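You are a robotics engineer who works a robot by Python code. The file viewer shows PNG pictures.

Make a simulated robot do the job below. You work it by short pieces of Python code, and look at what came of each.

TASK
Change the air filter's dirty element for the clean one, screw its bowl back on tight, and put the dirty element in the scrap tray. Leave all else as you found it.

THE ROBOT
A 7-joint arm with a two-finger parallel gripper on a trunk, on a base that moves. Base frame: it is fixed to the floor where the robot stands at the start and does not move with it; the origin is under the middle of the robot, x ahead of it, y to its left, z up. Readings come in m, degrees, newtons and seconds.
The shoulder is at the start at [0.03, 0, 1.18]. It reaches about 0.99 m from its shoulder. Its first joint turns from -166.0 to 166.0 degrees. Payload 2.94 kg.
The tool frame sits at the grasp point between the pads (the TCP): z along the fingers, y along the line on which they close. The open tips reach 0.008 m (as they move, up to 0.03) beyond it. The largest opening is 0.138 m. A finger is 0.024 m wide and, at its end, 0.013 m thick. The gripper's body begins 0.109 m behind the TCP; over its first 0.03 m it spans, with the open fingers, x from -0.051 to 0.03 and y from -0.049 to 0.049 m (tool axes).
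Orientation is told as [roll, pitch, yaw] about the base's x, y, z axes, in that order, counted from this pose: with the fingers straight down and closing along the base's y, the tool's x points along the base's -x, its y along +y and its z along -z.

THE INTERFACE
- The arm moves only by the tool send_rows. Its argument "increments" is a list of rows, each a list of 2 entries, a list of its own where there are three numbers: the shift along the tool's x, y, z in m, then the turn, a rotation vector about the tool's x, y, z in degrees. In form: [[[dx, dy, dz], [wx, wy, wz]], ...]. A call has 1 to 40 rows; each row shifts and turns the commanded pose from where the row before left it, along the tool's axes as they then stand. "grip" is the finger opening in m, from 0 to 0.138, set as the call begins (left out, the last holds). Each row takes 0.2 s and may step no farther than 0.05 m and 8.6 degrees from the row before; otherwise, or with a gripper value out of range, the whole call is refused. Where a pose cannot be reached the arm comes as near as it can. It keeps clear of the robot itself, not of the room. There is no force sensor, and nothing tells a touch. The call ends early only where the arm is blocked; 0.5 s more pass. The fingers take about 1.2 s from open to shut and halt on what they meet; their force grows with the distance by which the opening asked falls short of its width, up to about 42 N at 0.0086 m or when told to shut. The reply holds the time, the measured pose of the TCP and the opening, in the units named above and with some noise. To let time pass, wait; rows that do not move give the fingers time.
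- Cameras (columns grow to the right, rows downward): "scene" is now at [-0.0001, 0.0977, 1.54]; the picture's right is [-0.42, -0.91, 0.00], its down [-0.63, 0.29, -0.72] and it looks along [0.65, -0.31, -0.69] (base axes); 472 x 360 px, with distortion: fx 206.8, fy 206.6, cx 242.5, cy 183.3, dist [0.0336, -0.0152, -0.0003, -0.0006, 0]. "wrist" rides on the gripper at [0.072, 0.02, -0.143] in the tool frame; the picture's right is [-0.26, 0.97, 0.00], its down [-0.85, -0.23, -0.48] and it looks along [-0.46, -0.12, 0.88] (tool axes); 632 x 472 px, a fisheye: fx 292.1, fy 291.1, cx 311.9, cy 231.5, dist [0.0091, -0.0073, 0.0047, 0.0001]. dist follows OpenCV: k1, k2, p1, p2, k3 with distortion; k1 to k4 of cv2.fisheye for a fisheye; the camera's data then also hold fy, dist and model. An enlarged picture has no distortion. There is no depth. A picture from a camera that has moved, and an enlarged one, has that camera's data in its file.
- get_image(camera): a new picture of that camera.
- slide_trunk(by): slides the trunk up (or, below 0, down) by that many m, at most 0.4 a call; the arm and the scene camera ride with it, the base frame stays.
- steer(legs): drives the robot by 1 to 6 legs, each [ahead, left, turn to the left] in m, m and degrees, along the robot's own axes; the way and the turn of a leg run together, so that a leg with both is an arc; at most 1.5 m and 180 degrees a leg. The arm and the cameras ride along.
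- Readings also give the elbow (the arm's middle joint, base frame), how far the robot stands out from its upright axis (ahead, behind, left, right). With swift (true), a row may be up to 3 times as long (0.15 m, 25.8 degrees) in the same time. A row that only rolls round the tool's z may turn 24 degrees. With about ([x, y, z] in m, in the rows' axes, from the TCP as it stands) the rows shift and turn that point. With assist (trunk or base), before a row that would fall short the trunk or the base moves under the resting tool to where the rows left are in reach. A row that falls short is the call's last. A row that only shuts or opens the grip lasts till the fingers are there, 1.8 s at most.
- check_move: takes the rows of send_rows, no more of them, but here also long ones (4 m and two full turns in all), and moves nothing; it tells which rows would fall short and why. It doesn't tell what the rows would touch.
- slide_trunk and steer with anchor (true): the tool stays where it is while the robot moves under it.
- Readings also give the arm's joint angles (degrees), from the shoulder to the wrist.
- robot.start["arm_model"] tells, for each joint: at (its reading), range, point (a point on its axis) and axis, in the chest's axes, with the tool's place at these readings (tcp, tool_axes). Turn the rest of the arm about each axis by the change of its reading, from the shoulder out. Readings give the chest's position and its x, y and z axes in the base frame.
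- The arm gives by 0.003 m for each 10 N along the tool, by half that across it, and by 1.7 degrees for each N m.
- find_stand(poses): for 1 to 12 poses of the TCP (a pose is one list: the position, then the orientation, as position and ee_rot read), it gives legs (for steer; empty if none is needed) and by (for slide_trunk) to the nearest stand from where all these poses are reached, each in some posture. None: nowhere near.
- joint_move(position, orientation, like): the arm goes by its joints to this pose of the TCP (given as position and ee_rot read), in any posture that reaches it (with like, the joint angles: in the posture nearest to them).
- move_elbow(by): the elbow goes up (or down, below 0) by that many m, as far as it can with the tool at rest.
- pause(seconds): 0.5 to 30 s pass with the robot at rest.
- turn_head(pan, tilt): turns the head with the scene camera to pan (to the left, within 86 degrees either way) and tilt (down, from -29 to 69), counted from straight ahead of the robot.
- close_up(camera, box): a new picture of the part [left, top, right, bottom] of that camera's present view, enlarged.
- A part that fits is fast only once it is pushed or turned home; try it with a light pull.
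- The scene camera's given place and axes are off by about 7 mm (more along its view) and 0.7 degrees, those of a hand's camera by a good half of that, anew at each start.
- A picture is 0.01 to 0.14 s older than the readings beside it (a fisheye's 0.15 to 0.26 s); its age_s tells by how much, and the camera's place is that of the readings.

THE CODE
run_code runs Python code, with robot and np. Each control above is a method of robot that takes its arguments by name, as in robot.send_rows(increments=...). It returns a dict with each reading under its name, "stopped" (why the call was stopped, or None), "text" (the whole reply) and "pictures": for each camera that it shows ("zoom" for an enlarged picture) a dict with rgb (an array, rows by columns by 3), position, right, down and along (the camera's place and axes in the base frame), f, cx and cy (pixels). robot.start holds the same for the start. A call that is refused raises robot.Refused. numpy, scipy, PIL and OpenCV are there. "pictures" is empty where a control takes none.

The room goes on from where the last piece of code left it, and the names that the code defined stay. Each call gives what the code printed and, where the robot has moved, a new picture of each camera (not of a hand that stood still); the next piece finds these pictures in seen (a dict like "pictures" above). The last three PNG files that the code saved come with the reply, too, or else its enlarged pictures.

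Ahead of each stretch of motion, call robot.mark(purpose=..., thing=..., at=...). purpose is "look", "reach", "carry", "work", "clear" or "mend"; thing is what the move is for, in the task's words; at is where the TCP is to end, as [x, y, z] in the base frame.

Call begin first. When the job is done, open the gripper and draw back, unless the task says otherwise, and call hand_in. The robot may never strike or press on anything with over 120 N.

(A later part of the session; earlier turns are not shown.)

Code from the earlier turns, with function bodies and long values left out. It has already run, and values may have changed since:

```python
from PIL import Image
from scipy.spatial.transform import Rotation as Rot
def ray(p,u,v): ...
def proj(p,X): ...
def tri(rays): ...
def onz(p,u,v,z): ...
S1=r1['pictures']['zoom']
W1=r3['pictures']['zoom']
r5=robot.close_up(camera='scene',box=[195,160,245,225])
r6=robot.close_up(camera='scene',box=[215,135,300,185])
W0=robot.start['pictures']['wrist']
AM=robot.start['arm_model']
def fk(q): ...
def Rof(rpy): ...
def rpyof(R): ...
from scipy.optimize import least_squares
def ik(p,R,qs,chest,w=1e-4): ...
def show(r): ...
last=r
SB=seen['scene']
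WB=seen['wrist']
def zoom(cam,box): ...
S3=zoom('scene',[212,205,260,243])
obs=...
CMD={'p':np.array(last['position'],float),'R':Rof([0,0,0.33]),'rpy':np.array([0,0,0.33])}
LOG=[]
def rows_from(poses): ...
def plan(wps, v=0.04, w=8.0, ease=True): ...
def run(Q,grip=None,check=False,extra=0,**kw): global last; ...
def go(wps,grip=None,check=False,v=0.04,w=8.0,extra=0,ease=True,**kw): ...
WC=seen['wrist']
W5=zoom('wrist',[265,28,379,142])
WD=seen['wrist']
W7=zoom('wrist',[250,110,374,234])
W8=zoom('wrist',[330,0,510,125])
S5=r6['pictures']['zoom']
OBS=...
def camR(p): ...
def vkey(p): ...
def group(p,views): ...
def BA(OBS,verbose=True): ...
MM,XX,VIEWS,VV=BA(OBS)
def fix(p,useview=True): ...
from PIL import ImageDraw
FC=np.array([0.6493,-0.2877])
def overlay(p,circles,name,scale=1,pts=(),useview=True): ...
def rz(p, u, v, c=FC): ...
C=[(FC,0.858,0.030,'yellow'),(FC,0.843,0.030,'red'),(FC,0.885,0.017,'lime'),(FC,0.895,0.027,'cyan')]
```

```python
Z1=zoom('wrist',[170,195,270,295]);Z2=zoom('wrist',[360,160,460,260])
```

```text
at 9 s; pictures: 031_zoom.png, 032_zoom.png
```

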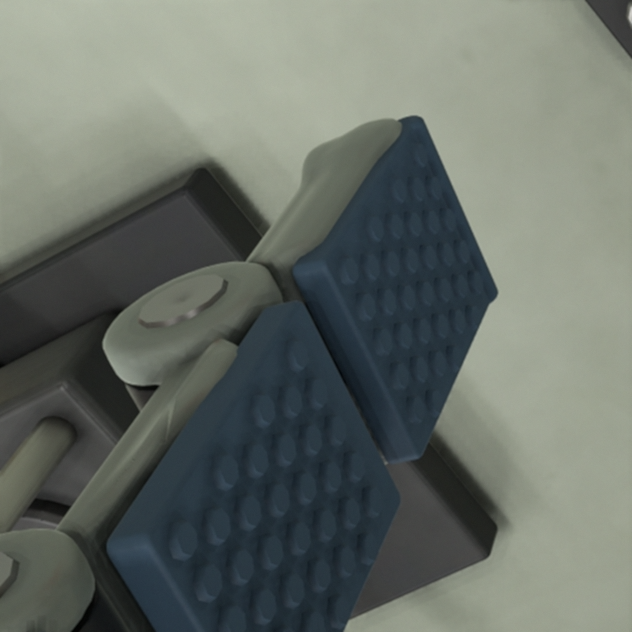

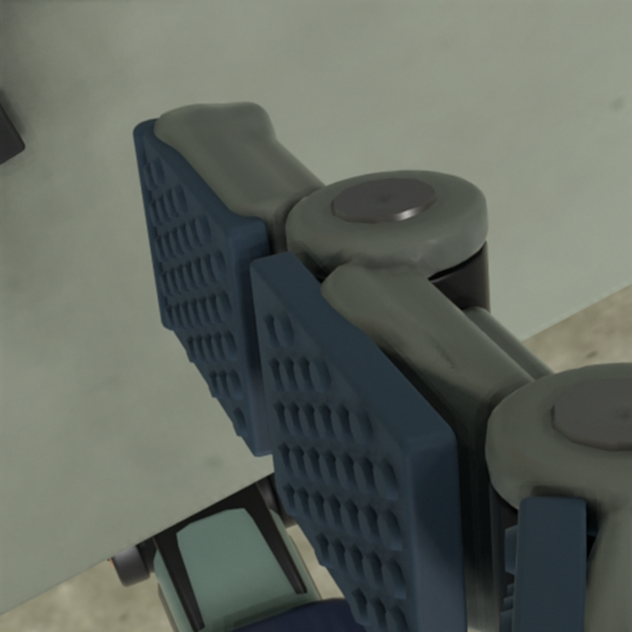

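```python
CAMP=np.array([0.072,0.02,-0.143])
def toolframe(p):
    # tool pose implied by the picture's own camera data
    Rc=camR(p);Rt=Rc@RCT.T;return p['position']-Rt@PCT,Rt
Rt0=Rof(robot.start['ee_rot']);RCT=Rt0.T@camR(W0);PCT=Rt0.T@(W0['position']-np.array(robot.start['position']))
print(RCT.T,PCT)
Rt=Rof(last['ee_rot']);print((Rt.T@camR(WD)).T,Rt.T@(WD['position']-np.array(last['position'])))
def tray_(p,u,v,corr=True):
    o,d=ray(p,u,v);dc=camR(p).T@d
    if corr: return PCT+RCT@MM[0,:3],RCT@Rot.from_rotvec(MM[0,3:]).as_matrix()@dc
    return PCT,RCT@dc
def at(o,d,ax,val): return o+d*(val-o[ax])/d[ax]
for p,sg,pts in [(Z1,-1,[(421,116),(498,295),(325,265),(421,459),(303,301),(401,499),(140,537)]),(Z2,1,[(134,128),(162,327),(228,230),(254,454),(251,263),(275,490),(405,440)])]:
    for uv in pts:
        o,d=tray_(p,*uv);print(uv,'y fixed',at(o,d,1,sg*0.0472),'x=+',at(o,d,0,.012),'x=-',at(o,d,0,-.012))
```

```text
[[-0.2622  0.965  -0.0019]
 [-0.8478 -0.2313 -0.4773]
 [-0.461  -0.1236  0.8787]] [ 0.0738  0.0186 -0.1446]
[[-0.2618  0.9651  0.0009]
 [-0.8495 -0.23   -0.4749]
 [-0.4581 -0.1251  0.88  ]] [ 0.0726  0.0182 -0.1419]
(421, 116) y fixed [ 0.0152 -0.0472  0.0152] x=+ [ 0.012  -0.0508  0.0241] x=- [-0.012  -0.0777  0.0902]
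(498, 295) y fixed [-0.008  -0.0472  0.0149] x=+ [ 0.012  -0.0312 -0.0242] x=- [-0.012  -0.0504  0.0229]
(325, 265) y fixed [ 0.0162 -0.0472 -0.0189] x=+ [ 0.012  -0.052  -0.0096] x=- [-0.012  -0.0794  0.0432]
(421, 459) y fixed [-0.006  -0.0472 -0.0188] x=+ [ 0.012  -0.0324 -0.0474] x=- [-0.012  -0.0521 -0.0094]
(303, 301) y fixed [ 0.0163 -0.0472 -0.0253] x=+ [ 0.012  -0.0521 -0.0163] x=- [-0.012  -0.0795  0.0339]
(401, 499) y fixed [-0.0055 -0.0472 -0.0256] x=+ [ 0.012  -0.0327 -0.052 ] x=- [-0.012  -0.0526 -0.0158]
(140, 537) y fixed [ 0.0181 -0.0472 -0.0588] x=+ [ 0.012  -0.0544 -0.0494] x=- [-0.012  -0.0827 -0.0122]
(134, 128) y fixed [0.0102 0.0472 0.0281] x=+ [0.012  0.0464 0.0232] x=- [-0.012   0.0576  0.089 ]
(162, 327) y fixed [-0.0156  0.0472  0.0293] x=+ [ 0.012   0.038  -0.0247] x=- [-0.012   0.046   0.0223]
(228, 230) y fixed [ 0.0133  0.0472 -0.0116] x=+ [ 0.012   0.0478 -0.0088] x=- [-0.012   0.0596  0.0444]
(254, 454) y fixed [-0.0108  0.0472 -0.0108] x=+ [ 0.012   0.0392 -0.047 ] x=- [-0.012   0.0476 -0.0089]
(251, 263) y fixed [ 0.0129  0.0472 -0.0186] x=+ [ 0.012   0.0477 -0.0167] x=- [-0.012   0.0594  0.0334]
(275, 490) y fixed [-0.0109  0.0472 -0.0175] x=+ [ 0.012   0.0392 -0.0521] x=- [-0.012   0.0476 -0.0159]
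(405, 440) y fixed [ 0.015   0.0472 -0.0542] x=+ [ 0.012   0.0487 -0.0495] x=- [-0.012   0.0609 -0.0123]
at 9 s; pictures: none, as the robot has not moved
```

```python
Rt0=np.array(AM['tool_axes']).T;U,_,V=np.linalg.svd(Rt0);Rt0=U@V
RCT=Rt0.T@camR(W0);PCT=Rt0.T@(W0['position']-(np.array(AM['tcp'])+np.array([0,0,1.18])))
print(PCT)
for W in (WB,WC,WD):
    p,R=toolframe(W);print(p,rpyof(R))
```

```text
[ 0.0727  0.0201 -0.1435]
[ 0.3891 -0.5057  1.0605] [-0.018   0.0107  0.2837]
[ 0.5991 -0.3449  1.0185] [  -0.1929   -0.1738 -110.3697]
[ 0.6583 -0.2902  0.9631] [  0.0977   0.1996 165.1296]
at 9 s; pictures: none, as the robot has not moved
```

```python
robot.mark(purpose='reach',thing="air filter's bowl",at=[0.6493,-0.2877,0.879])
r=go([[0.6497,-0.2876,0.93,0,0,-195],[0.6497,-0.2876,0.881,0,0,-195]],grip=0.076,v=0.025)
WE=robot.get_image(camera='wrist')['pictures']['wrist']
p,R=toolframe(WE);print(p,rpyof(R))
W9=zoom('wrist',[215,130,415,330])
```

```text
rows 5 stopped None t 10.2 pos [0.6494, -0.2897, 0.8809] rot [0.2, 0.0, 165.1] w 0.0754 q [-33.4, 54.2, -56.0, 117.4, 65.0, 47.6, 132.3]
   err mm [-0.3 -2.1 -0.1] rot err [-0.19  0.05  0.1 ] chest [0.2002, -0.208, 1.1802]
[ 0.6476 -0.2886  0.8797] [  0.1952   0.1192 165.2496]
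at 10 s; pictures: scene, wrist, 035_zoom.png
```

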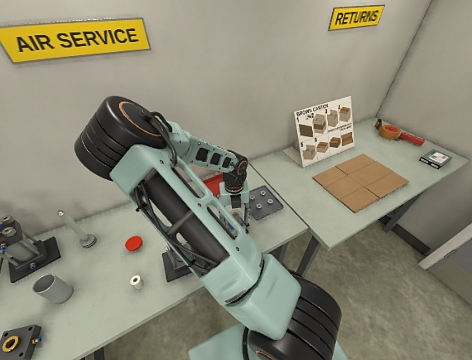

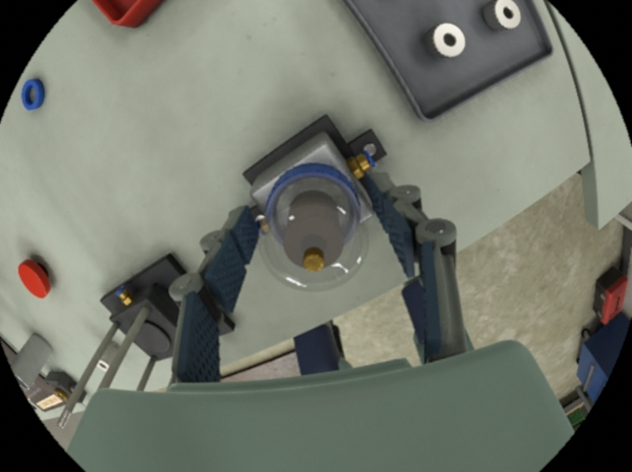

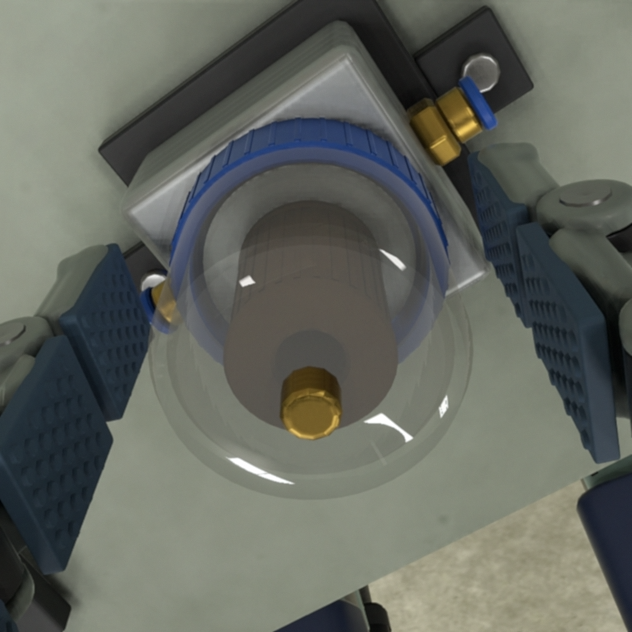

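```python
for n,uv in {'pBL':(99,150),'tRB':(487,7),'tRF':(534,91),'boltR':(480,72),'nub':(311,412)}.items(): OBS[n]=OBS[n]+[(W9,*uv)]
OBS['nFL'].append((WE,449,40));OBS['nFR'].append((WE,507,13))
MM,XX,VIEWS,VV=BA(OBS)
def intool(p,X):
    q=fix(p);c=camR(q).T@(np.array(X)-q['position'])
    return PCT+RCT@MM[0,:3]+RCT@Rot.from_rotvec(MM[0,3:]).as_matrix()@c
pc=(XX['pFL']+XX['pFR']+XX['pBL']+XX['pBR'])/4
print('plate',pc,intool(W9,pc),'nub',intool(W9,XX['nub']))
for p,sg,pts in [(Z1,-1,[(421,116),(498,295),(325,265),(421,459)]),(Z2,1,[(134,128),(162,327),(228,230),(254,454)]),(W9,-1,[(118,244),(151,333)]),(W9,1,[(469,152),(486,259)])]:
    for i,uv in enumerate(pts):
        o,d=tray_(p,*uv);print(uv,at(o,d,0,.012*(-1)**i))
FC=(pc[:2]+XX['nub'][:2])/2
overlay(W9,[(FC,0.863,0.029,'yellow'),(FC,0.846,0.029,'red'),(FC,0.893,0.0155,'lime'),(FC,0.853,0.0155,'lime')],'o1.png',2)
```

```text
cost 31.336989917068124 n 82
wrist [-1.9283  0.7387  0.6974] [-0.0752  0.2045 -0.2889] sd [1.2004 1.7357 2.5387] [0.1464 0.1565 0.2076]
scene [-5.0472  2.3053 -3.9986] [-0.4005  0.4431 -0.0671]
pFL [ 0.6062 -0.2509  0.8058] [1.1 1.  3.4] [0.6, 0.8, 0.3, 0.3]
pFR [ 0.6116 -0.3301  0.806 ] [0.9 0.8 3.4] [0.2, 0.4, 0.7, 0.6, 0.6]
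pBL [ 0.6847 -0.2453  0.8071] [1.1 1.1 3.5] [1.5, 0.4, 1.4, 0.8, 1.8]
pBR [ 0.6908 -0.3241  0.8065] [1.1 1.  4.5] [0.4, 0.3]
tLF [ 0.6322 -0.227   0.805 ] [1.1 1.1 3.4] [0.3, 0.4, 0.7, 0.6, 0.2]
tLB [ 0.6553 -0.2251  0.8041] [1.1 1.1 3.4] [0.5, 0.2, 0.6, 0.4, 0.4]
tRF [ 0.6409 -0.3498  0.8054] [0.9 0.9 3.4] [0.4, 0.7, 0.2, 0.4, 0.1, 0.9]
tRB [ 0.6646 -0.3479  0.8047] [1.  0.9 3.5] [0.4, 0.2, 0.3, 0.7, 0.6]
boltR [ 0.6521 -0.3396  0.8076] [1.  0.9 3.4] [0.1, 0.2, 0.4, 0.4]
boltL [ 0.6447 -0.2356  0.8072] [2.2 1.2 3.9] [0.2, 0.3, 0.3]
tl [ 0.6139 -0.2657  0.8357] [2.  1.1 3.8] [1.0, 0.6, 0.2]
tr [ 0.6179 -0.3156  0.8353] [2.1 1.1 3.8] [0.5, 0.3, 0.1]
br [ 0.6173 -0.3155  0.8176] [2.2 1.2 3.9] [0.4, 0.2, 0.3]
bl [ 0.6128 -0.2658  0.8183] [2.1 1.1 3.9] [1.0, 0.5, 0.9]
nub [ 0.6483 -0.2871  0.9132] [0.9 0.9 3.1] [0.9, 0.9, 0.5, 0.9, 0.7]
elem [0.5848 0.0934 0.8436] [2.7 2.3 4.2] [0.4, 0.7, 0.3, 0.8]
nBL [ 0.7619 -0.4227  0.8254] [1.6 1.4 4.1] [0.4, 0.9, 0.8, 0.1]
nBR [ 0.7653 -0.482   0.827 ] [1.8 1.7 4. ] [0.6, 1.1, 0.9, 0.5]
nFR [ 0.707  -0.4869  0.8247] [1.4 1.6 3.7] [1.5, 0.9, 0.3, 0.9]
nFL [ 0.7024 -0.4267  0.8245] [1.2 1.2 3.7] [0.8, 0.9, 1.6, 0.1, 1.1]
plate [ 0.6483 -0.2876  0.8063] [-0.0011 -0.0004  0.073 ] nub [-0.0009 -0.0004 -0.0339]
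(421, 116) [ 0.012  -0.0496  0.0236]
(498, 295) [-0.012  -0.0494  0.0229]
(325, 265) [ 0.012  -0.0508 -0.0099]
(421, 459) [-0.012  -0.051  -0.0092]
(134, 128) [0.012  0.0467 0.0229]
(162, 327) [-0.012   0.0464  0.0224]
(228, 230) [ 0.012  0.048 -0.009]
(254, 454) [-0.012   0.0479 -0.0086]
(118, 244) [ 0.012  -0.0397  0.0265]
(151, 333) [-0.012  -0.0412  0.029 ]
(469, 152) [0.012  0.0377 0.0285]
(486, 259) [-0.012   0.037   0.0263]
at 10 s; pictures: o1.png
```

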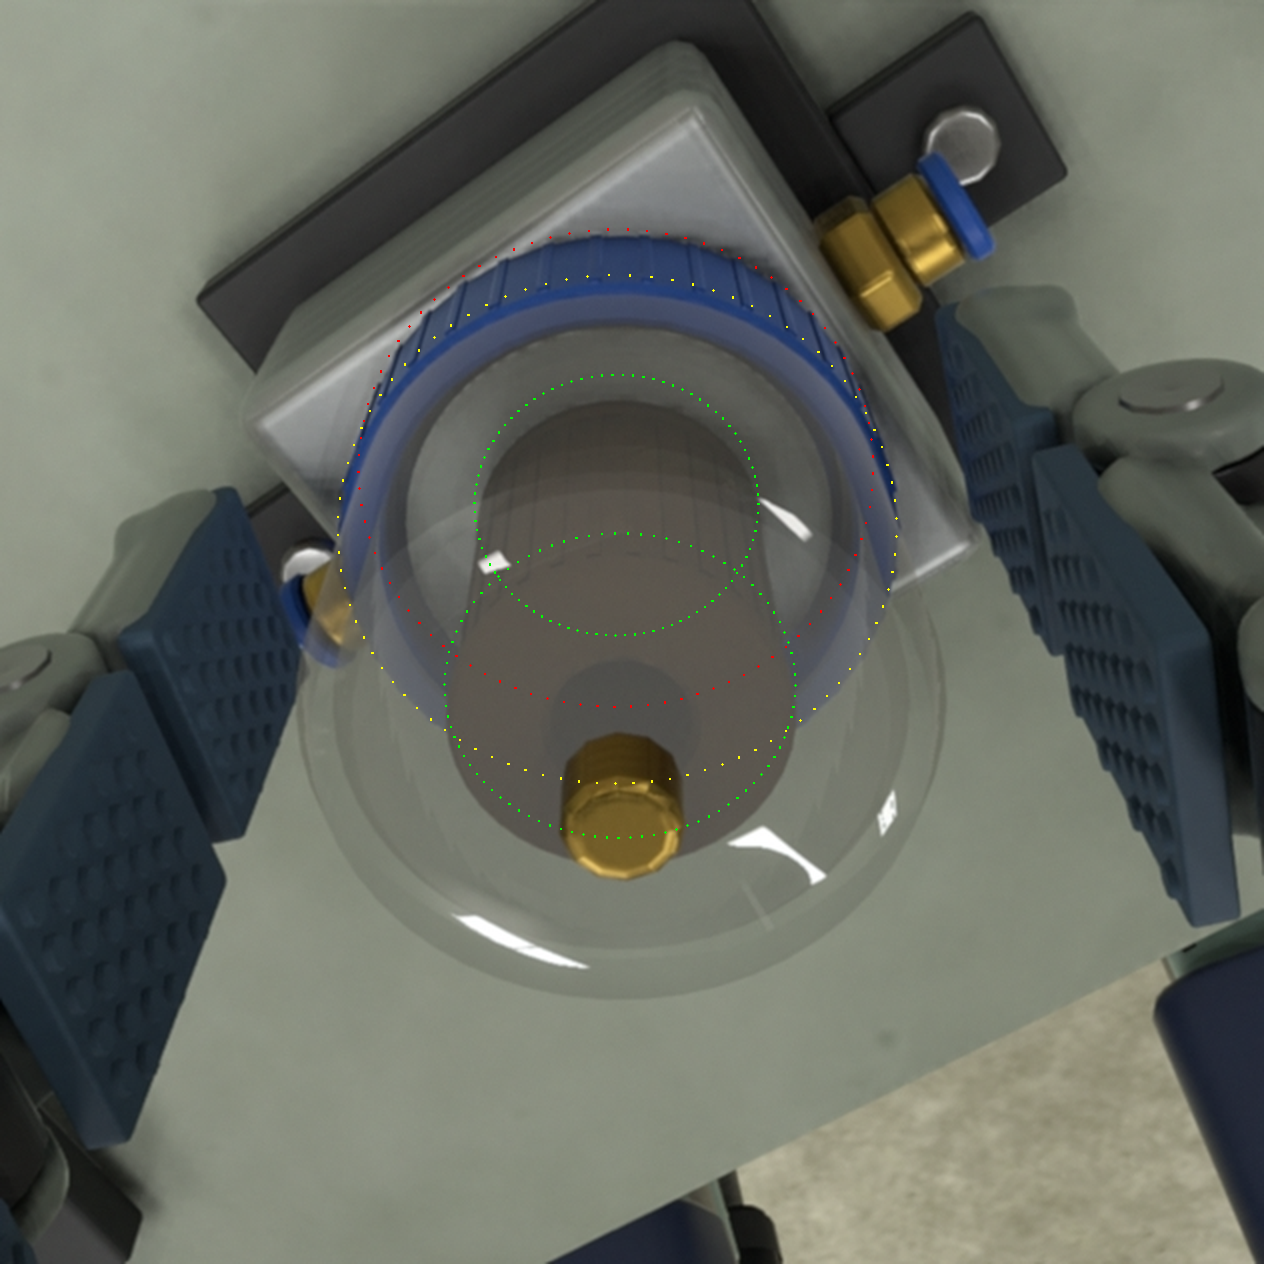

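```python
def wpic(box=(215,130,415,330)):
    W=robot.get_image(camera='wrist')['pictures']['wrist'];p,R=toolframe(W);print('   cam-tcp',p,rpyof(R));return zoom('wrist',box)
def grip(g):
    global last
    r=robot.send_rows(increments=[[[0,0,0],[0,0,0]]],grip=g);last=r;print('grip',r['width'],r['position'],r['ee_rot'],r['stopped'],r['t']);return r
def twist(dyaw,dz=0,step=18,grip=None,dxy=(0,0)):
    n=int(np.ceil(abs(dyaw)/step));wt=np.ones(n)
    if n>=2: wt=np.r_[0.5,np.ones(n-1),0.5]
    u=np.cumsum(wt)/wt.sum();q=np.r_[CMD['p'],CMD['rpy']]
    Q=np.array([q+a*np.array([dxy[0],dxy[1],dz,0,0,dyaw]) for a in u])
    return run(Q,grip)
grip(0.045)
G0=wpic()
robot.mark(purpose='work',thing="air filter's bowl",at=[0.6493,-0.2877,0.880])
twist(120,step=12)
G1=wpic()
```

```text
grip 0.058 [0.6486, -0.2899, 0.8809] [0.3, 0.0, 165.2] None 10.9
   cam-tcp [ 0.6473 -0.2893  0.8797] [  0.2915   0.1329 165.256 ]
rows 11 stopped None t 13.5 pos [0.6456, -0.2873, 0.8805] rot [0.2, 0.2, -74.7] w 0.058 q [-16.7, 41.2, -33.5, 118.0, 42.1, 33.2, 28.2]
   err mm [-4.1  0.3 -0.5] rot err [ 0.25 -0.14  0.3 ] chest [0.1991, -0.2078, 1.1798]
   cam-tcp [ 0.6441 -0.2862  0.8805] [  0.0832   0.2866 -74.8142]
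at 13 s; pictures: scene, wrist, 039_zoom.png, 042_zoom.png
```

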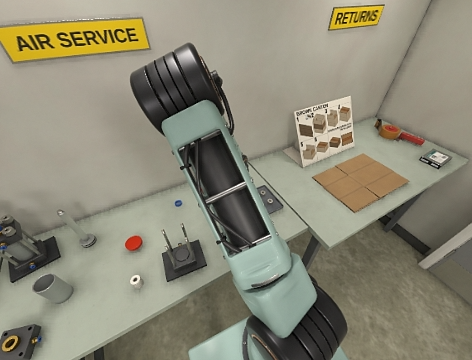

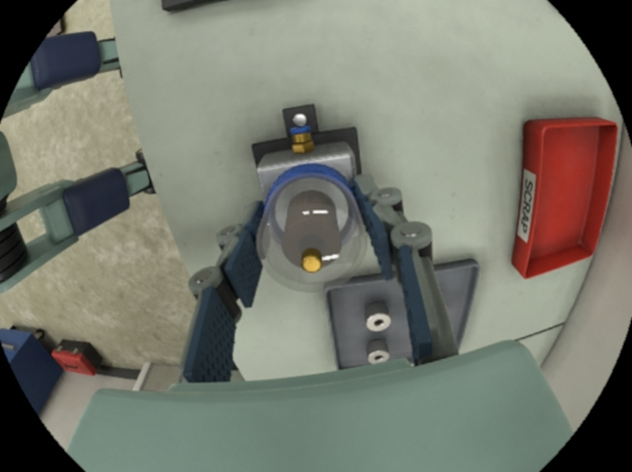

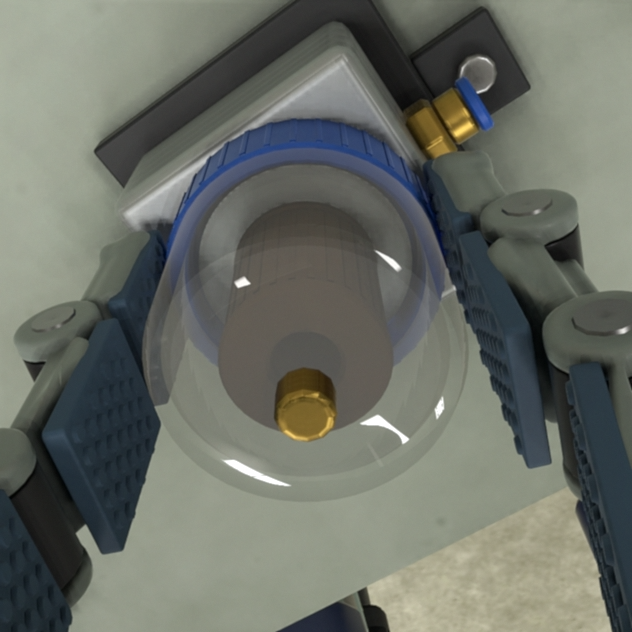

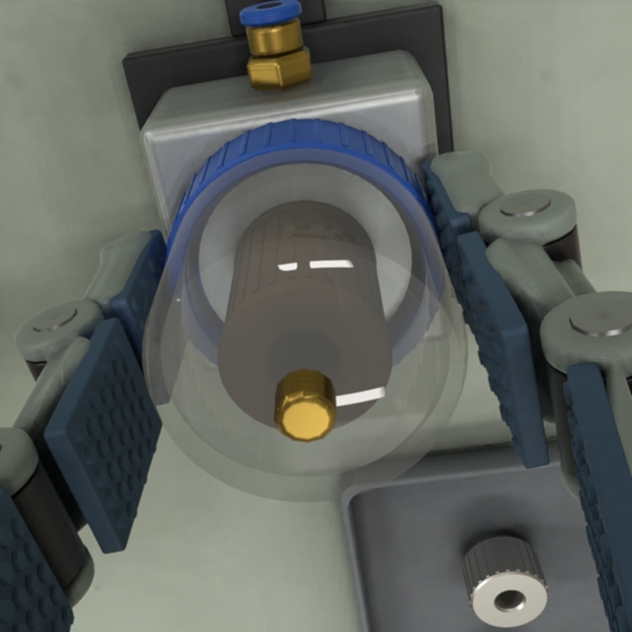

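```python
for n,uv in {'pBL':(95,152),'tRB':(484,8),'tRF':(530,92),'boltR':(478,73),'nub':(305,417)}.items(): OBS[n]=OBS[n]+[(G0,*uv)]
for n,uv in {'pFL':(123,57),'pBL':(443,6),'nub':(305,418),'nFL':(509,600)}.items(): OBS[n]=OBS[n]+[(G1,*uv)]
def group(p,views):
    for i,v in enumerate(views):
        if np.linalg.norm(v['position']-p['position'])<0.0005 and np.linalg.norm(v['along']-p['along'])<0.002 and np.linalg.norm(v['right']-p['right'])<0.002: return i
    views.append(p);return len(views)-1
MM,XX,VIEWS,VV=BA(OBS)
for v,d in zip(VIEWS,VV): print(v['position'],d[:3]*1000,np.degrees(d[3:]))
pc=(XX['pFL']+XX['pFR']+XX['pBL']+XX['pBR'])/4
for G in (W9,G0,G1): print('plate',pc,intool(G,pc),'nub',intool(G,XX['nub']))
for r in [robot.start]+LOG:
    p,R,_=fk(np.array(r['joint angles']));Rc=np.array(r['chest axes']).T
    print(Rc@p+np.array(r['chest position']),r['position'])
print(robot.get_image(camera='wrist')['text'])
a=Image.fromarray(np.vstack([G0['rgb'][100:260,150:480],G1['rgb'][100:260,150:480]])).resize((990,960),Image.LANCZOS);a.save('o1.png')
```

```text
cost 102.76872363459591 n 91
wrist [1.073  2.1985 1.3448] [-0.1083 -0.0724 -0.287 ] sd [0.9895 1.6709 2.5843] [0.142  0.1379 0.1906]
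scene [-1.2632 -0.6544 -0.02  ] [-0.613   0.358  -0.3009]
pFL [ 0.6023 -0.2533  0.81  ] [0.9 0.8 3.4] [1.8, 0.5, 1.0, 0.7, 2.2]
pFR [ 0.6091 -0.3314  0.8086] [0.8 0.7 3.4] [0.2, 0.5, 0.5, 0.7, 0.6]
pBL [ 0.6808 -0.2462  0.8081] [0.9 0.9 3.5] [2.5, 1.1, 0.8, 1.4, 0.9, 1.0, 2.5]
pBR [ 0.6876 -0.325   0.8085] [0.9 0.8 4.5] [0.5, 0.3]
tLF [ 0.6289 -0.229   0.8077] [0.9 0.8 3.4] [0.4, 0.2, 0.6, 0.6, 0.2]
tLB [ 0.6518 -0.2269  0.8067] [0.9 0.8 3.4] [0.2, 0.1, 0.3, 0.5, 0.4]
tRF [ 0.6383 -0.3507  0.8079] [0.8 0.7 3.4] [0.6, 0.8, 0.4, 0.6, 0.3, 0.7, 0.4]
tRB [ 0.6619 -0.3488  0.807 ] [0.9 0.7 3.4] [0.7, 0.5, 0.6, 0.8, 0.6, 0.6]
boltR [ 0.6495 -0.3407  0.8099] [0.9 0.7 3.4] [0.2, 0.1, 0.7, 0.5, 0.6]
boltL [ 0.6415 -0.2375  0.8097] [2.1 1.  3.9] [0.2, 0.2, 0.2]
tl [ 0.6109 -0.2673  0.8384] [2.  0.9 3.8] [1.0, 0.4, 0.4]
tr [ 0.615  -0.3167  0.838 ] [2.1 1.  3.8] [0.5, 0.2, 0.2]
br [ 0.6144 -0.3167  0.8205] [2.1 1.  3.9] [0.4, 0.3, 0.2]
bl [ 0.6098 -0.2674  0.8211] [2.1 1.  3.9] [1.0, 0.6, 0.9]
nub [ 0.6456 -0.2891  0.9157] [0.8 0.7 3.1] [0.4, 1.1, 1.1, 0.8, 0.6, 0.3, 0.8]
elem [0.5822 0.0892 0.8441] [2.5 2.1 4.2] [0.3, 0.3, 0.1, 0.3]
nBL [ 0.7588 -0.4224  0.8276] [1.6 1.3 4. ] [0.5, 0.7, 0.9, 0.3]
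nBR [ 0.7624 -0.4812  0.829 ] [1.8 1.6 4. ] [0.6, 0.9, 0.8, 0.3]
nFR [ 0.7044 -0.4862  0.8271] [1.3 1.5 3.6] [1.3, 0.6, 0.2, 0.8]
nFL [ 0.7006 -0.4266  0.8263] [1.1 1.1 3.6] [1.8, 0.7, 2.2, 0.2, 0.6, 11.0]
[ 0.6439 -0.2835  1.1617] [-2.6383  0.5329  0.4334] [0.1627 0.2807 0.9863]
[ 0.1155 -0.2796  1.2039] [ 0.0182 -0.1253 -0.2541] [ 0.0056  0.0779 -0.0488]
[ 0.199  -0.1094  1.5399] [-0.0356  0.0232 -0.04  ] [-0.0055  0.0591  0.0459]
[-0.0001  0.0977  1.54  ] [ 0.052  -0.0064  0.0486] [-0.0086 -0.0066 -0.0495]
[ 0.6445 -0.2115  1.0244] [ 2.0412  0.0008 -0.3566] [-0.0948 -0.1831 -1.89  ]
[ 0.723  -0.328   1.1069] [-1.3266 -0.971  -0.0614] [-0.0036  0.1667  0.586 ]
[ 0.7126 -0.326   1.0234] [0.5349 0.3231 0.4852] [-0.0356 -0.0568 -0.0825]
[ 0.7124 -0.3265  1.0235] [ 0.6238  0.1018 -0.2065] [ 0.0006 -0.0466 -0.0716]
[ 0.3163 -0.4859  1.204 ] [ 0.007   0.0136 -0.0261] [ 0.0029  0.0055 -0.0063]
plate [ 0.6449 -0.289   0.8088] [-0.0033  0.0013  0.0713] nub [-0.0023  0.0017 -0.0356]
plate [ 0.6449 -0.289   0.8088] [-0.0033  0.0003  0.0707] nub [-0.0023  0.0008 -0.0363]
plate [ 0.6449 -0.289   0.8088] [-0.0029 -0.0002  0.0715] nub [-0.0029  0.0008 -0.0355]
[ 0.188  -0.2988  1.0607] [0.189, -0.2982, 1.0592]
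[ 0.5995 -0.3461  1.0201] [0.5991, -0.3454, 1.0192]
[ 0.6578 -0.292   0.9641] [0.6576, -0.2923, 0.9648]
[ 0.6489 -0.289   0.8788] [0.6494, -0.2897, 0.8809]
[ 0.6453 -0.2867  0.881 ] [0.6456, -0.2873, 0.8805]
taken
at 13 s; pictures: o1.png
```

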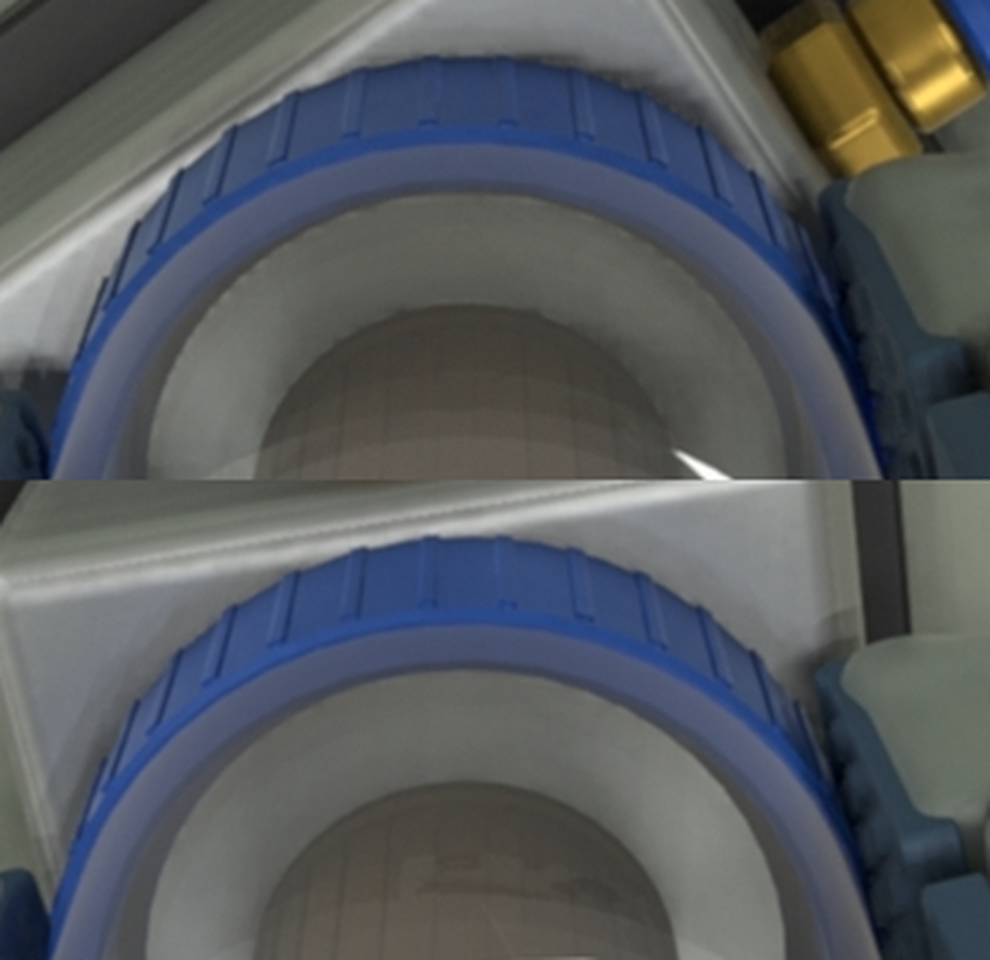

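```python
import time
time.sleep(0.5)
G2=wpic()
print(G1['position'],G2['position'],G1['right'],G2['right'],G1['age_s'],G2['age_s'])
print(np.abs(G1['rgb'].astype(float)-G2['rgb']).mean())
```

```text
cam-tcp [ 0.6441 -0.2862  0.8805] [  0.0832   0.2866 -74.8142]
[ 0.6445 -0.2115  1.0244] [ 0.6445 -0.2115  1.0244] [ 1.     -0.0004  0.0013] [ 1.     -0.0004  0.0013] 0.257 0.257
2.1681579808257223
at 13 s; pictures: 046_zoom.png
```

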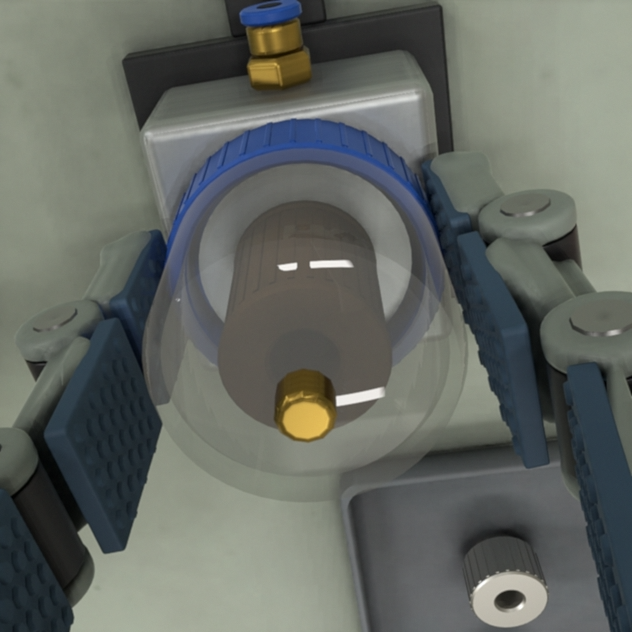

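```python
r=robot.pause(seconds=0.5);show(r)
G2=wpic()
print(G2['age_s'])
```

```text
{'stopped': None, 't': 14.0, 'position': [0.6456, -0.2873, 0.8805], 'ee_rot': [0.2, 0.4, -74.6], 'width': 0.058, 'joint angles': [-16.6, 41.2, -33.5, 117.9, 42.1, 33.3, 28.0], 'elbow': [0.4825, -0.1509, 1.4306], 'robot x, y, heading': [0.1993, -0.2076, 0.4], 'chest position': [0.1991, -0.2078, 1.1798]}
   cam-tcp [ 0.6442 -0.2862  0.8805] [  0.0575   0.3732 -74.6987]
0.237
at 14 s; pictures: scene, wrist, 049_zoom.png
```

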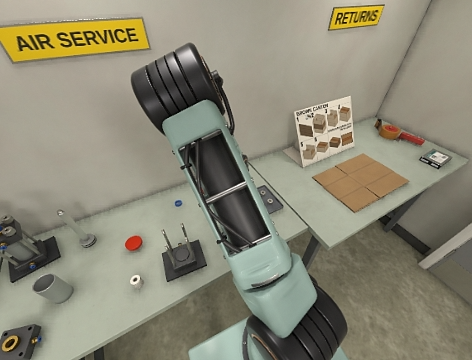

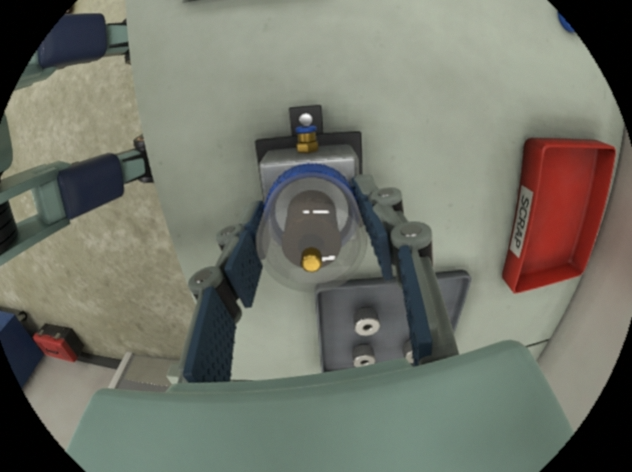

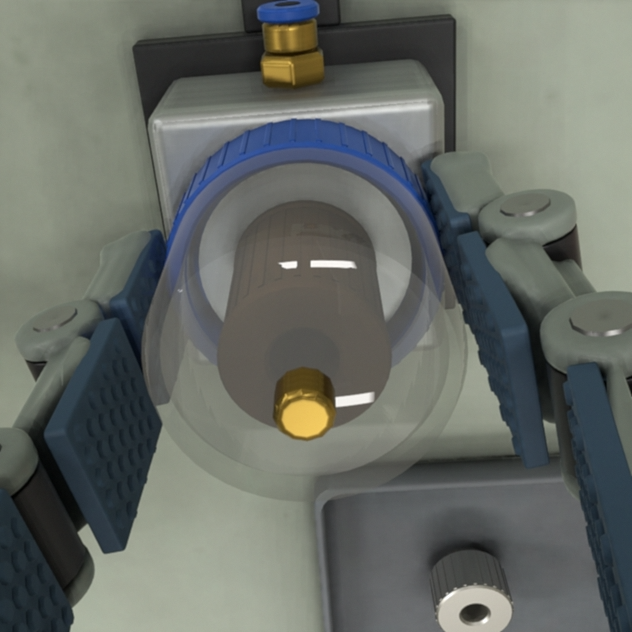

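```python
for n,uv in {'pFL':(134,44),'pBL':(455,16),'nub':(305,416),'nFL':(474,614)}.items(): OBS[n]=OBS[n]+[(G2,*uv)]
LOOSE=[WC,WD,W9,G1,WB,SB]
FING=[((Z1,421,116),(Z2,134,128),1),((Z1,498,295),(Z2,162,327),-1),((Z1,325,265),(Z2,228,230),1),((Z1,421,459),(Z2,254,454),-1),((Z1,303,301),(Z2,251,263),1),((Z1,401,499),(Z2,275,490),-1),((Z1,140,537),(Z2,405,440),1)]
PCT=np.array([0.0724,0.0201,-0.1434])
def BA(OBS,verbose=True):
    names=list(OBS);views=[];data=[]
    for j,n in enumerate(names):
        for p,u,v in OBS[n]:
            o,d=ray(p,u,v);Rc=camR(p)
            data.append((j,group(p,views),int(p['position'][2]>1.45),o,Rc,Rc.T@d,(1.5 if 'dist' not in p else 0.7)/p['f']+0.0004,n))
    X0=np.array([tri([ray(*a) for a in OBS[n]])[0] for n in names])
    nv=len(views);sv=np.tile([0.0004]*3+[0.001]*3,(nv,1))
    for p in LOOSE:
        k=group(p,list(views))
        if k<nv: sv[k]=[0.004]*3+[0.005,0.005,0.05] if p not in [] and p is not WB and p is not SB else [0.002]*3+[0.003]*3
    fd=[(camR(a[0]).T@ray(*a)[1],camR(b[0]).T@ray(*b)[1],sg) for a,b,sg in FING]
    nf=len(fd)
    def f(x):
        m=x[:12].reshape(2,6);vv=x[12:12+6*nv].reshape(nv,6);X=x[12+6*nv:-2*nf-1].reshape(-1,3);F=x[-2*nf-1:-1].reshape(nf,2);hw=x[-1]
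        res=[m[0,:3]/0.003,m[0,3:]/0.005,m[1,:3]/0.006,m[1,3:]/0.009,(vv/sv).ravel()]
        Rm=Rot.from_rotvec(m[:,3:]).as_matrix();Rv=Rot.from_rotvec(vv[:,3:]).as_matrix()
        for j,k,c,o,Rc,dc,sg,n in data:
            oo=o+Rc@m[c,:3]+vv[k,:3];d=Rv[k]@Rc@Rm[c]@dc
            e=X[j]-oo;e/=np.linalg.norm(e)
            res.append((e-d)/sg)
        oo=PCT+RCT@m[0,:3]
        for (a,b,sg),(y,z) in zip(fd,F):
            for dc,yy in ((a,-y),(b,y)):
                e=np.array([sg*hw,yy,z])-oo;e/=np.linalg.norm(e);res.append((e-RCT@Rm[0]@dc)/0.003)
            res.append([(y-0.048)/0.001])
        res.append([(hw-0.0118)/0.0005])
        return np.concatenate(res)
    F0=np.array([[.048,z] for z in (.023,.023,-.009,-.009,-.016,-.016,-.05)])
    s=least_squares(f,np.r_[np.zeros(12+6*nv),X0.ravel(),F0.ravel(),0.012],loss='soft_l1',f_scale=2,x_scale=0.001)
    x=s.x;m=x[:12].reshape(2,6);X=x[12+6*nv:-2*nf-1].reshape(-1,3)
    C=np.linalg.inv(s.jac.T@s.jac);sd=np.sqrt(np.diag(C))
    if verbose:
        print('cost',s.cost,'n',len(data));print('wrist',m[0,:3]*1000,np.degrees(m[0,3:]),'sd',sd[:3]*1000,np.degrees(sd[3:6]));print('scene',m[1,:3]*1000,np.degrees(m[1,3:]))
        print('fing',x[-2*nf-1:],s.fun[-7*nf-1:].round(1))
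        rr=s.fun[12+6*nv:12+6*nv+3*len(data)].reshape(-1,3)
        for j,n in enumerate(names): print(n,X[j],(sd[12+6*nv+3*j:][:3]*1000).round(1),[round(float(np.linalg.norm(rr[i])),1) for i,d in enumerate(data) if d[0]==j])
    return m,dict(zip(names,X)),views,x[12:12+6*nv].reshape(nv,6)
OBS['nub']=[o for o in OBS['nub'] if o[0] is not G1 and o[0] is not G2]+[(G2,305,416)]
MM,XX,VIEWS,VV=BA(OBS)
for v,d in zip(VIEWS,VV): print(v['position'],d[:3]*1000,np.degrees(d[3:]))
pc=(XX['pFL']+XX['pFR']+XX['pBL']+XX['pBR'])/4
for G in (G0,G2): print('plate',pc,intool(G,pc),'nub',intool(G,XX['nub']))
```

```text
cost 20.48107636164641 n 94
wrist [0.4462 2.2026 1.167 ] [-0.0048 -0.0935 -0.3258] sd [0.3067 1.4476 2.5628] [0.1166 0.0926 0.1043]
scene [-0.6477  0.9025 -1.2181] [-0.5346  0.3374 -0.335 ]
fing [ 0.047   0.0189  0.0468  0.0183  0.0481 -0.0134  0.0482 -0.0127  0.048
 -0.0204  0.0483 -0.0193  0.0492 -0.0526  0.0117] [ 0.  -0.4 -0.1  0.4  0.1  0.1 -1.   0.  -0.3 -0.1  0.3  0.3  0.1 -1.2
  0.5 -0.3  0.1 -0.3 -0.3 -0.1  0.1  0.3  0.1  0.2 -0.3 -0.  -0.2  0.2
  0.1 -0.5 -0.2  0.2 -0.4  0.2 -0.  -0.1  0.4  0.1 -0.1  0.2 -0.1  0.3
 -0.3  0.6  0.2 -0.2  0.2 -0.2  1.2 -0.2]
pFL [ 0.6021 -0.2524  0.8091] [0.5 0.5 3.3] [0.2, 0.8, 0.3, 0.1, 0.6, 0.6]
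pFR [ 0.6089 -0.3315  0.8083] [0.6 0.5 3.3] [0.4, 0.2, 0.2, 0.8, 0.5]
pBL [ 0.6806 -0.2458  0.809 ] [0.5 0.5 3.3] [0.9, 0.2, 0.7, 0.8, 0.3, 0.8, 0.4, 1.1]
pBR [ 0.6878 -0.3243  0.8089] [0.6 0.6 4.4] [0.2, 0.2]
tLF [ 0.6278 -0.2286  0.8081] [0.6 0.6 3.3] [0.5, 0.5, 0.4, 0.9, 0.2]
tLB [ 0.6508 -0.2263  0.8072] [0.6 0.6 3.3] [0.4, 0.1, 0.1, 0.5, 0.3]
tRF [ 0.6383 -0.3506  0.8076] [0.5 0.5 3.3] [0.9, 0.9, 0.2, 0.7, 0.2, 0.9, 0.6]
tRB [ 0.662  -0.3486  0.8067] [0.5 0.5 3.4] [0.2, 0.4, 0.5, 0.8, 0.3, 0.3]
boltR [ 0.6494 -0.3405  0.8096] [0.5 0.5 3.4] [0.1, 0.1, 0.5, 0.4, 0.5]
boltL [ 0.6412 -0.2371  0.8094] [2.  0.8 3.9] [0.2, 0.2, 0.2]
tl [ 0.6105 -0.2669  0.8382] [1.9 0.8 3.8] [1.0, 0.5, 0.3]
tr [ 0.6147 -0.3165  0.8378] [2.  0.9 3.7] [0.4, 0.2, 0.2]
br [ 0.6141 -0.3164  0.8203] [2.  0.9 3.8] [0.4, 0.3, 0.2]
bl [ 0.6095 -0.2671  0.8209] [2.  0.8 3.8] [1.0, 0.6, 0.9]
nub [ 0.645  -0.2887  0.9156] [0.4 0.4 3. ] [0.2, 0.9, 0.6, 0.2, 0.2, 0.3, 0.6]
elem [0.5814 0.0898 0.8437] [2.4 1.9 4.2] [0.3, 0.2, 0.1, 0.1]
nBL [ 0.7605 -0.4221  0.8264] [1.3 1.3 4.1] [0.2, 0.3, 0.5, 0.4]
nBR [ 0.7649 -0.4814  0.8274] [1.5 1.7 4.1] [0.3, 0.4, 0.2, 0.4]
nFR [ 0.7052 -0.4865  0.8269] [1.  1.6 3.7] [0.2, 0.6, 0.2, 0.1]
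nFL [ 0.7004 -0.4267  0.8267] [0.7 1.1 3.4] [0.2, 0.7, 0.8, 0.1, 0.4, 0.4, 0.3]
[ 0.6439 -0.2835  1.1617] [-4.2382  0.029   2.2106] [0.133  0.0578 1.6711]
[ 0.1155 -0.2796  1.2039] [-0.0201  0.0587 -0.0448] [0.0118 0.0109 0.0095]
[ 0.199  -0.1094  1.5399] [-0.0558  0.3033  0.0073] [-0.005   0.0373  0.0725]
[-0.0001  0.0977  1.54  ] [-0.0027 -0.0067  0.0005] [-0.002   0.0036 -0.008 ]
[ 0.6445 -0.2115  1.0244] [ 4.8744 -0.1989  0.1515] [-0.0842 -0.1254 -4.2766]
[ 0.6445 -0.2117  1.0245] [-0.0055 -0.0761 -0.1128] [-0.0115  0.0034  0.003 ]
[ 0.723  -0.328   1.1069] [-1.9575 -1.0196  1.0018] [0.1061 0.1841 1.1501]
[ 0.7126 -0.326   1.0234] [-0.0417  0.0167  1.3881] [ 0.0061 -0.067  -0.0795]
[ 0.7124 -0.3265  1.0235] [0.0263 0.015  0.0894] [ 0.0065 -0.0063 -0.0019]
[ 0.3163 -0.4859  1.204 ] [0.4898 0.2126 0.5124] [ 0.0062 -0.0522  0.0097]
plate [ 0.6448 -0.2885  0.8088] [-0.0031 -0.0005  0.0711] nub [-0.0027  0.0002 -0.0357]
plate [ 0.6448 -0.2885  0.8088] [-0.0031 -0.      0.0717] nub [-0.0026  0.0002 -0.0351]
at 14 s; pictures: none, as the robot has not moved
```

```python
print(last["joints allow a turn about the tool's z of"] if "joints allow a turn about the tool's z of" in last else LOG[-1]["joints allow a turn about the tool's z of"])
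FC=np.array([0.645,-0.2886]);OFF=np.array([0.0013,0.0006,0.0012])  # commanded minus reached, in free air
def xh(yaw): return -np.array([np.cos(np.radians(yaw)),np.sin(np.radians(yaw))])
def screw(yaw1,z1,a,step=15,grip=None,extra=2,check=False,c=None):
    c=FC+OFF[:2] if c is None else c
    y0=CMD['rpy'][2];z0=CMD['p'][2];n=int(np.ceil(abs(yaw1-y0)/step));wt=np.r_[0.5,np.ones(n-1),0.5] if n>=2 else np.ones(1)
    u=np.cumsum(wt)/wt.sum();e0=CMD['p'][:2]-(c-a*xh(y0));Q=[]
    for i,s in enumerate(u):
        y=y0+s*(yaw1-y0);Q.append(np.r_[c-a*xh(y)+e0*max(0,1-(i+1)/3 if n>3 else 1-s),z0+s*(z1-z0),0,0,y])
    return run(np.array(Q),grip,check,extra)
screw(105,0.8845,-0.0028,step=15,check=True)
```

```text
[160.0, -290.0]
15 every row is in reach
at 14 s; pictures: scene, wrist
```

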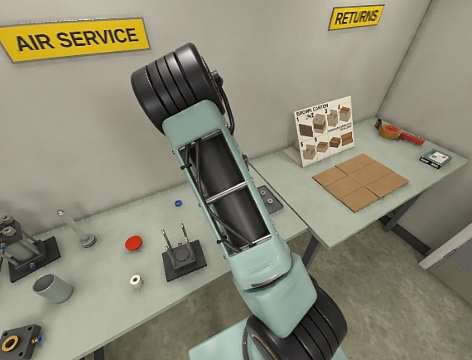

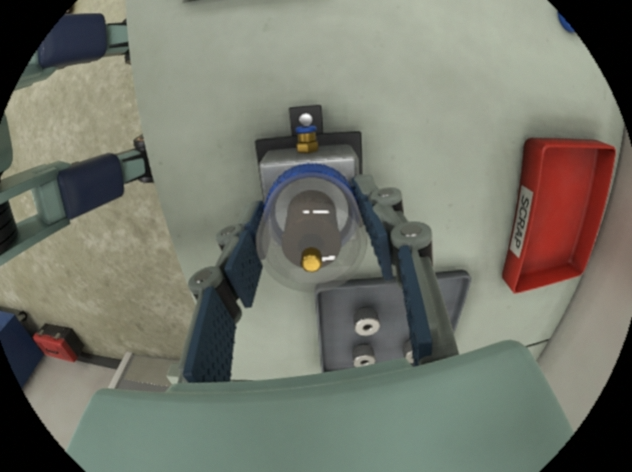

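```python
screw(165,0.885,-0.0028,step=15)
G3=wpic();print(last['elbow'],last["joints allow a turn about the tool's z of"])
```

```text
Traceback (most recent call last):
  File "code27", line 2, in <module>
    screw(165,0.885,-0.0028,step=15)
    ~~~~~^^^^^^^^^^^^^^^^^^^^^^^^^^^
  File "code26", line 11, in screw
    return run(np.array(Q),grip,check,extra)
  File "code10", line 33, in run
    r=robot.send_rows(increments=rows,**kw)
Refused: row 2 steps farther than a row can; nothing moved
at 14 s; pictures: scene, wrist
```

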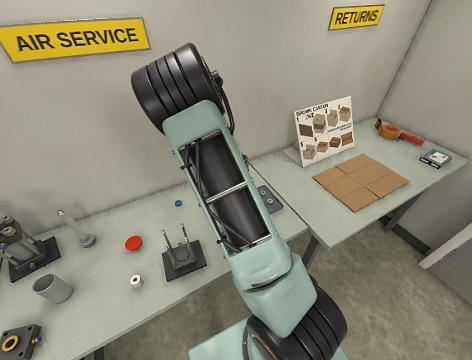

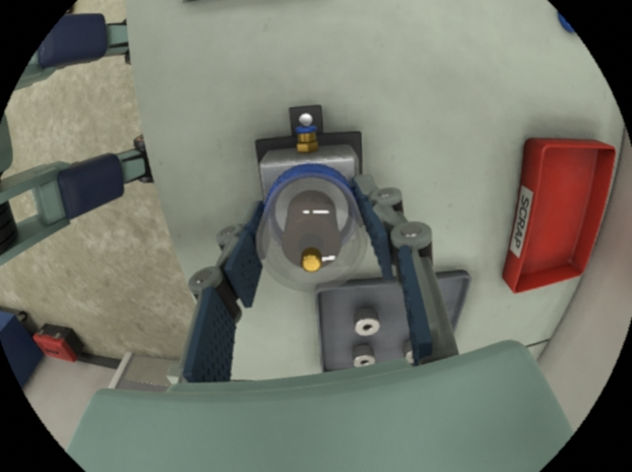

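```python
screw(165,0.885,-0.0028,step=8.5)
G3=wpic();print(last['elbow'],last["joints allow a turn about the tool's z of"])
```

```text
rows 32 stopped None t 20.4 pos [0.6487, -0.2901, 0.8833] rot [0.3, 0.0, 165.2] w 0.058 q [30.8, 38.3, 23.3, 117.4, -29.8, 29.9, -150.6]
   err mm [-0.3 -1.4 -1.7] rot err [-0.29  0.08  0.2 ] chest [0.1999, -0.2085, 1.18]
   cam-tcp [ 0.6496 -0.2893  0.882 ] [  0.1636   0.0646 165.1517]
[0.4499, -0.3207, 1.4406] [360.0, -50.0]
at 20 s; pictures: scene, wrist, 057_zoom.png
```

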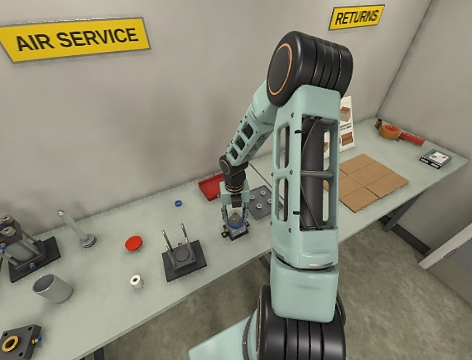

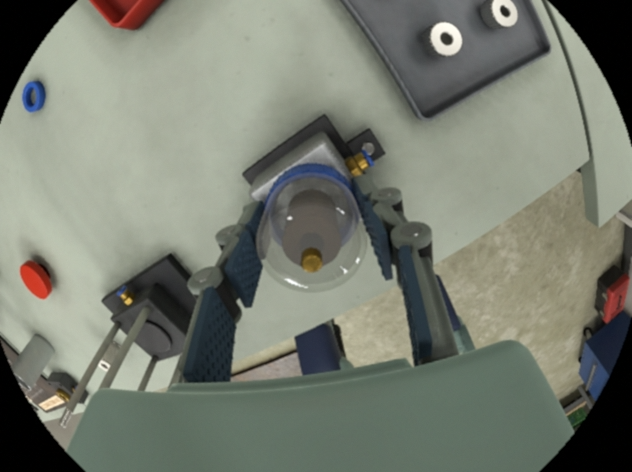

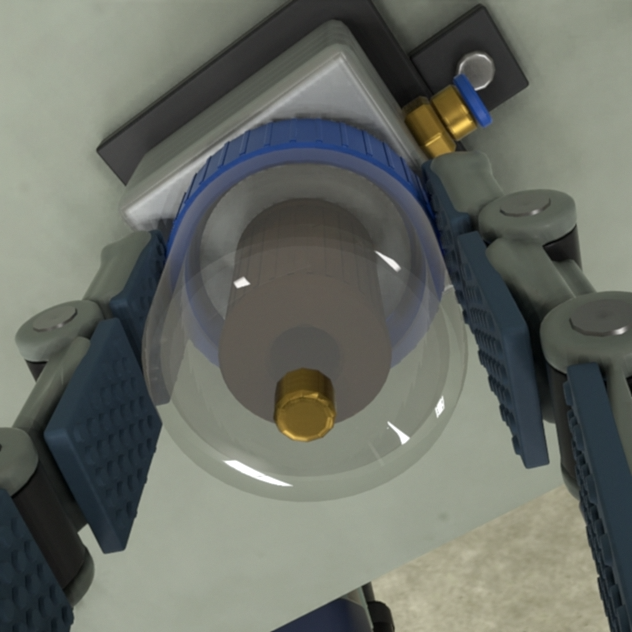

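```python
S7=zoom('scene',[212,205,260,243])
a=Image.fromarray(np.hstack([G0['rgb'][0:450,150:470],G3['rgb'][0:450,150:470]])).resize((1280,900),Image.LANCZOS);a.save('o1.png')
Image.fromarray(np.hstack([S3['rgb'],S7['rgb']])).resize((1416,535),Image.LANCZOS).save('o2.png')
```

```text
at 20 s; pictures: o1.png, o2.png
```

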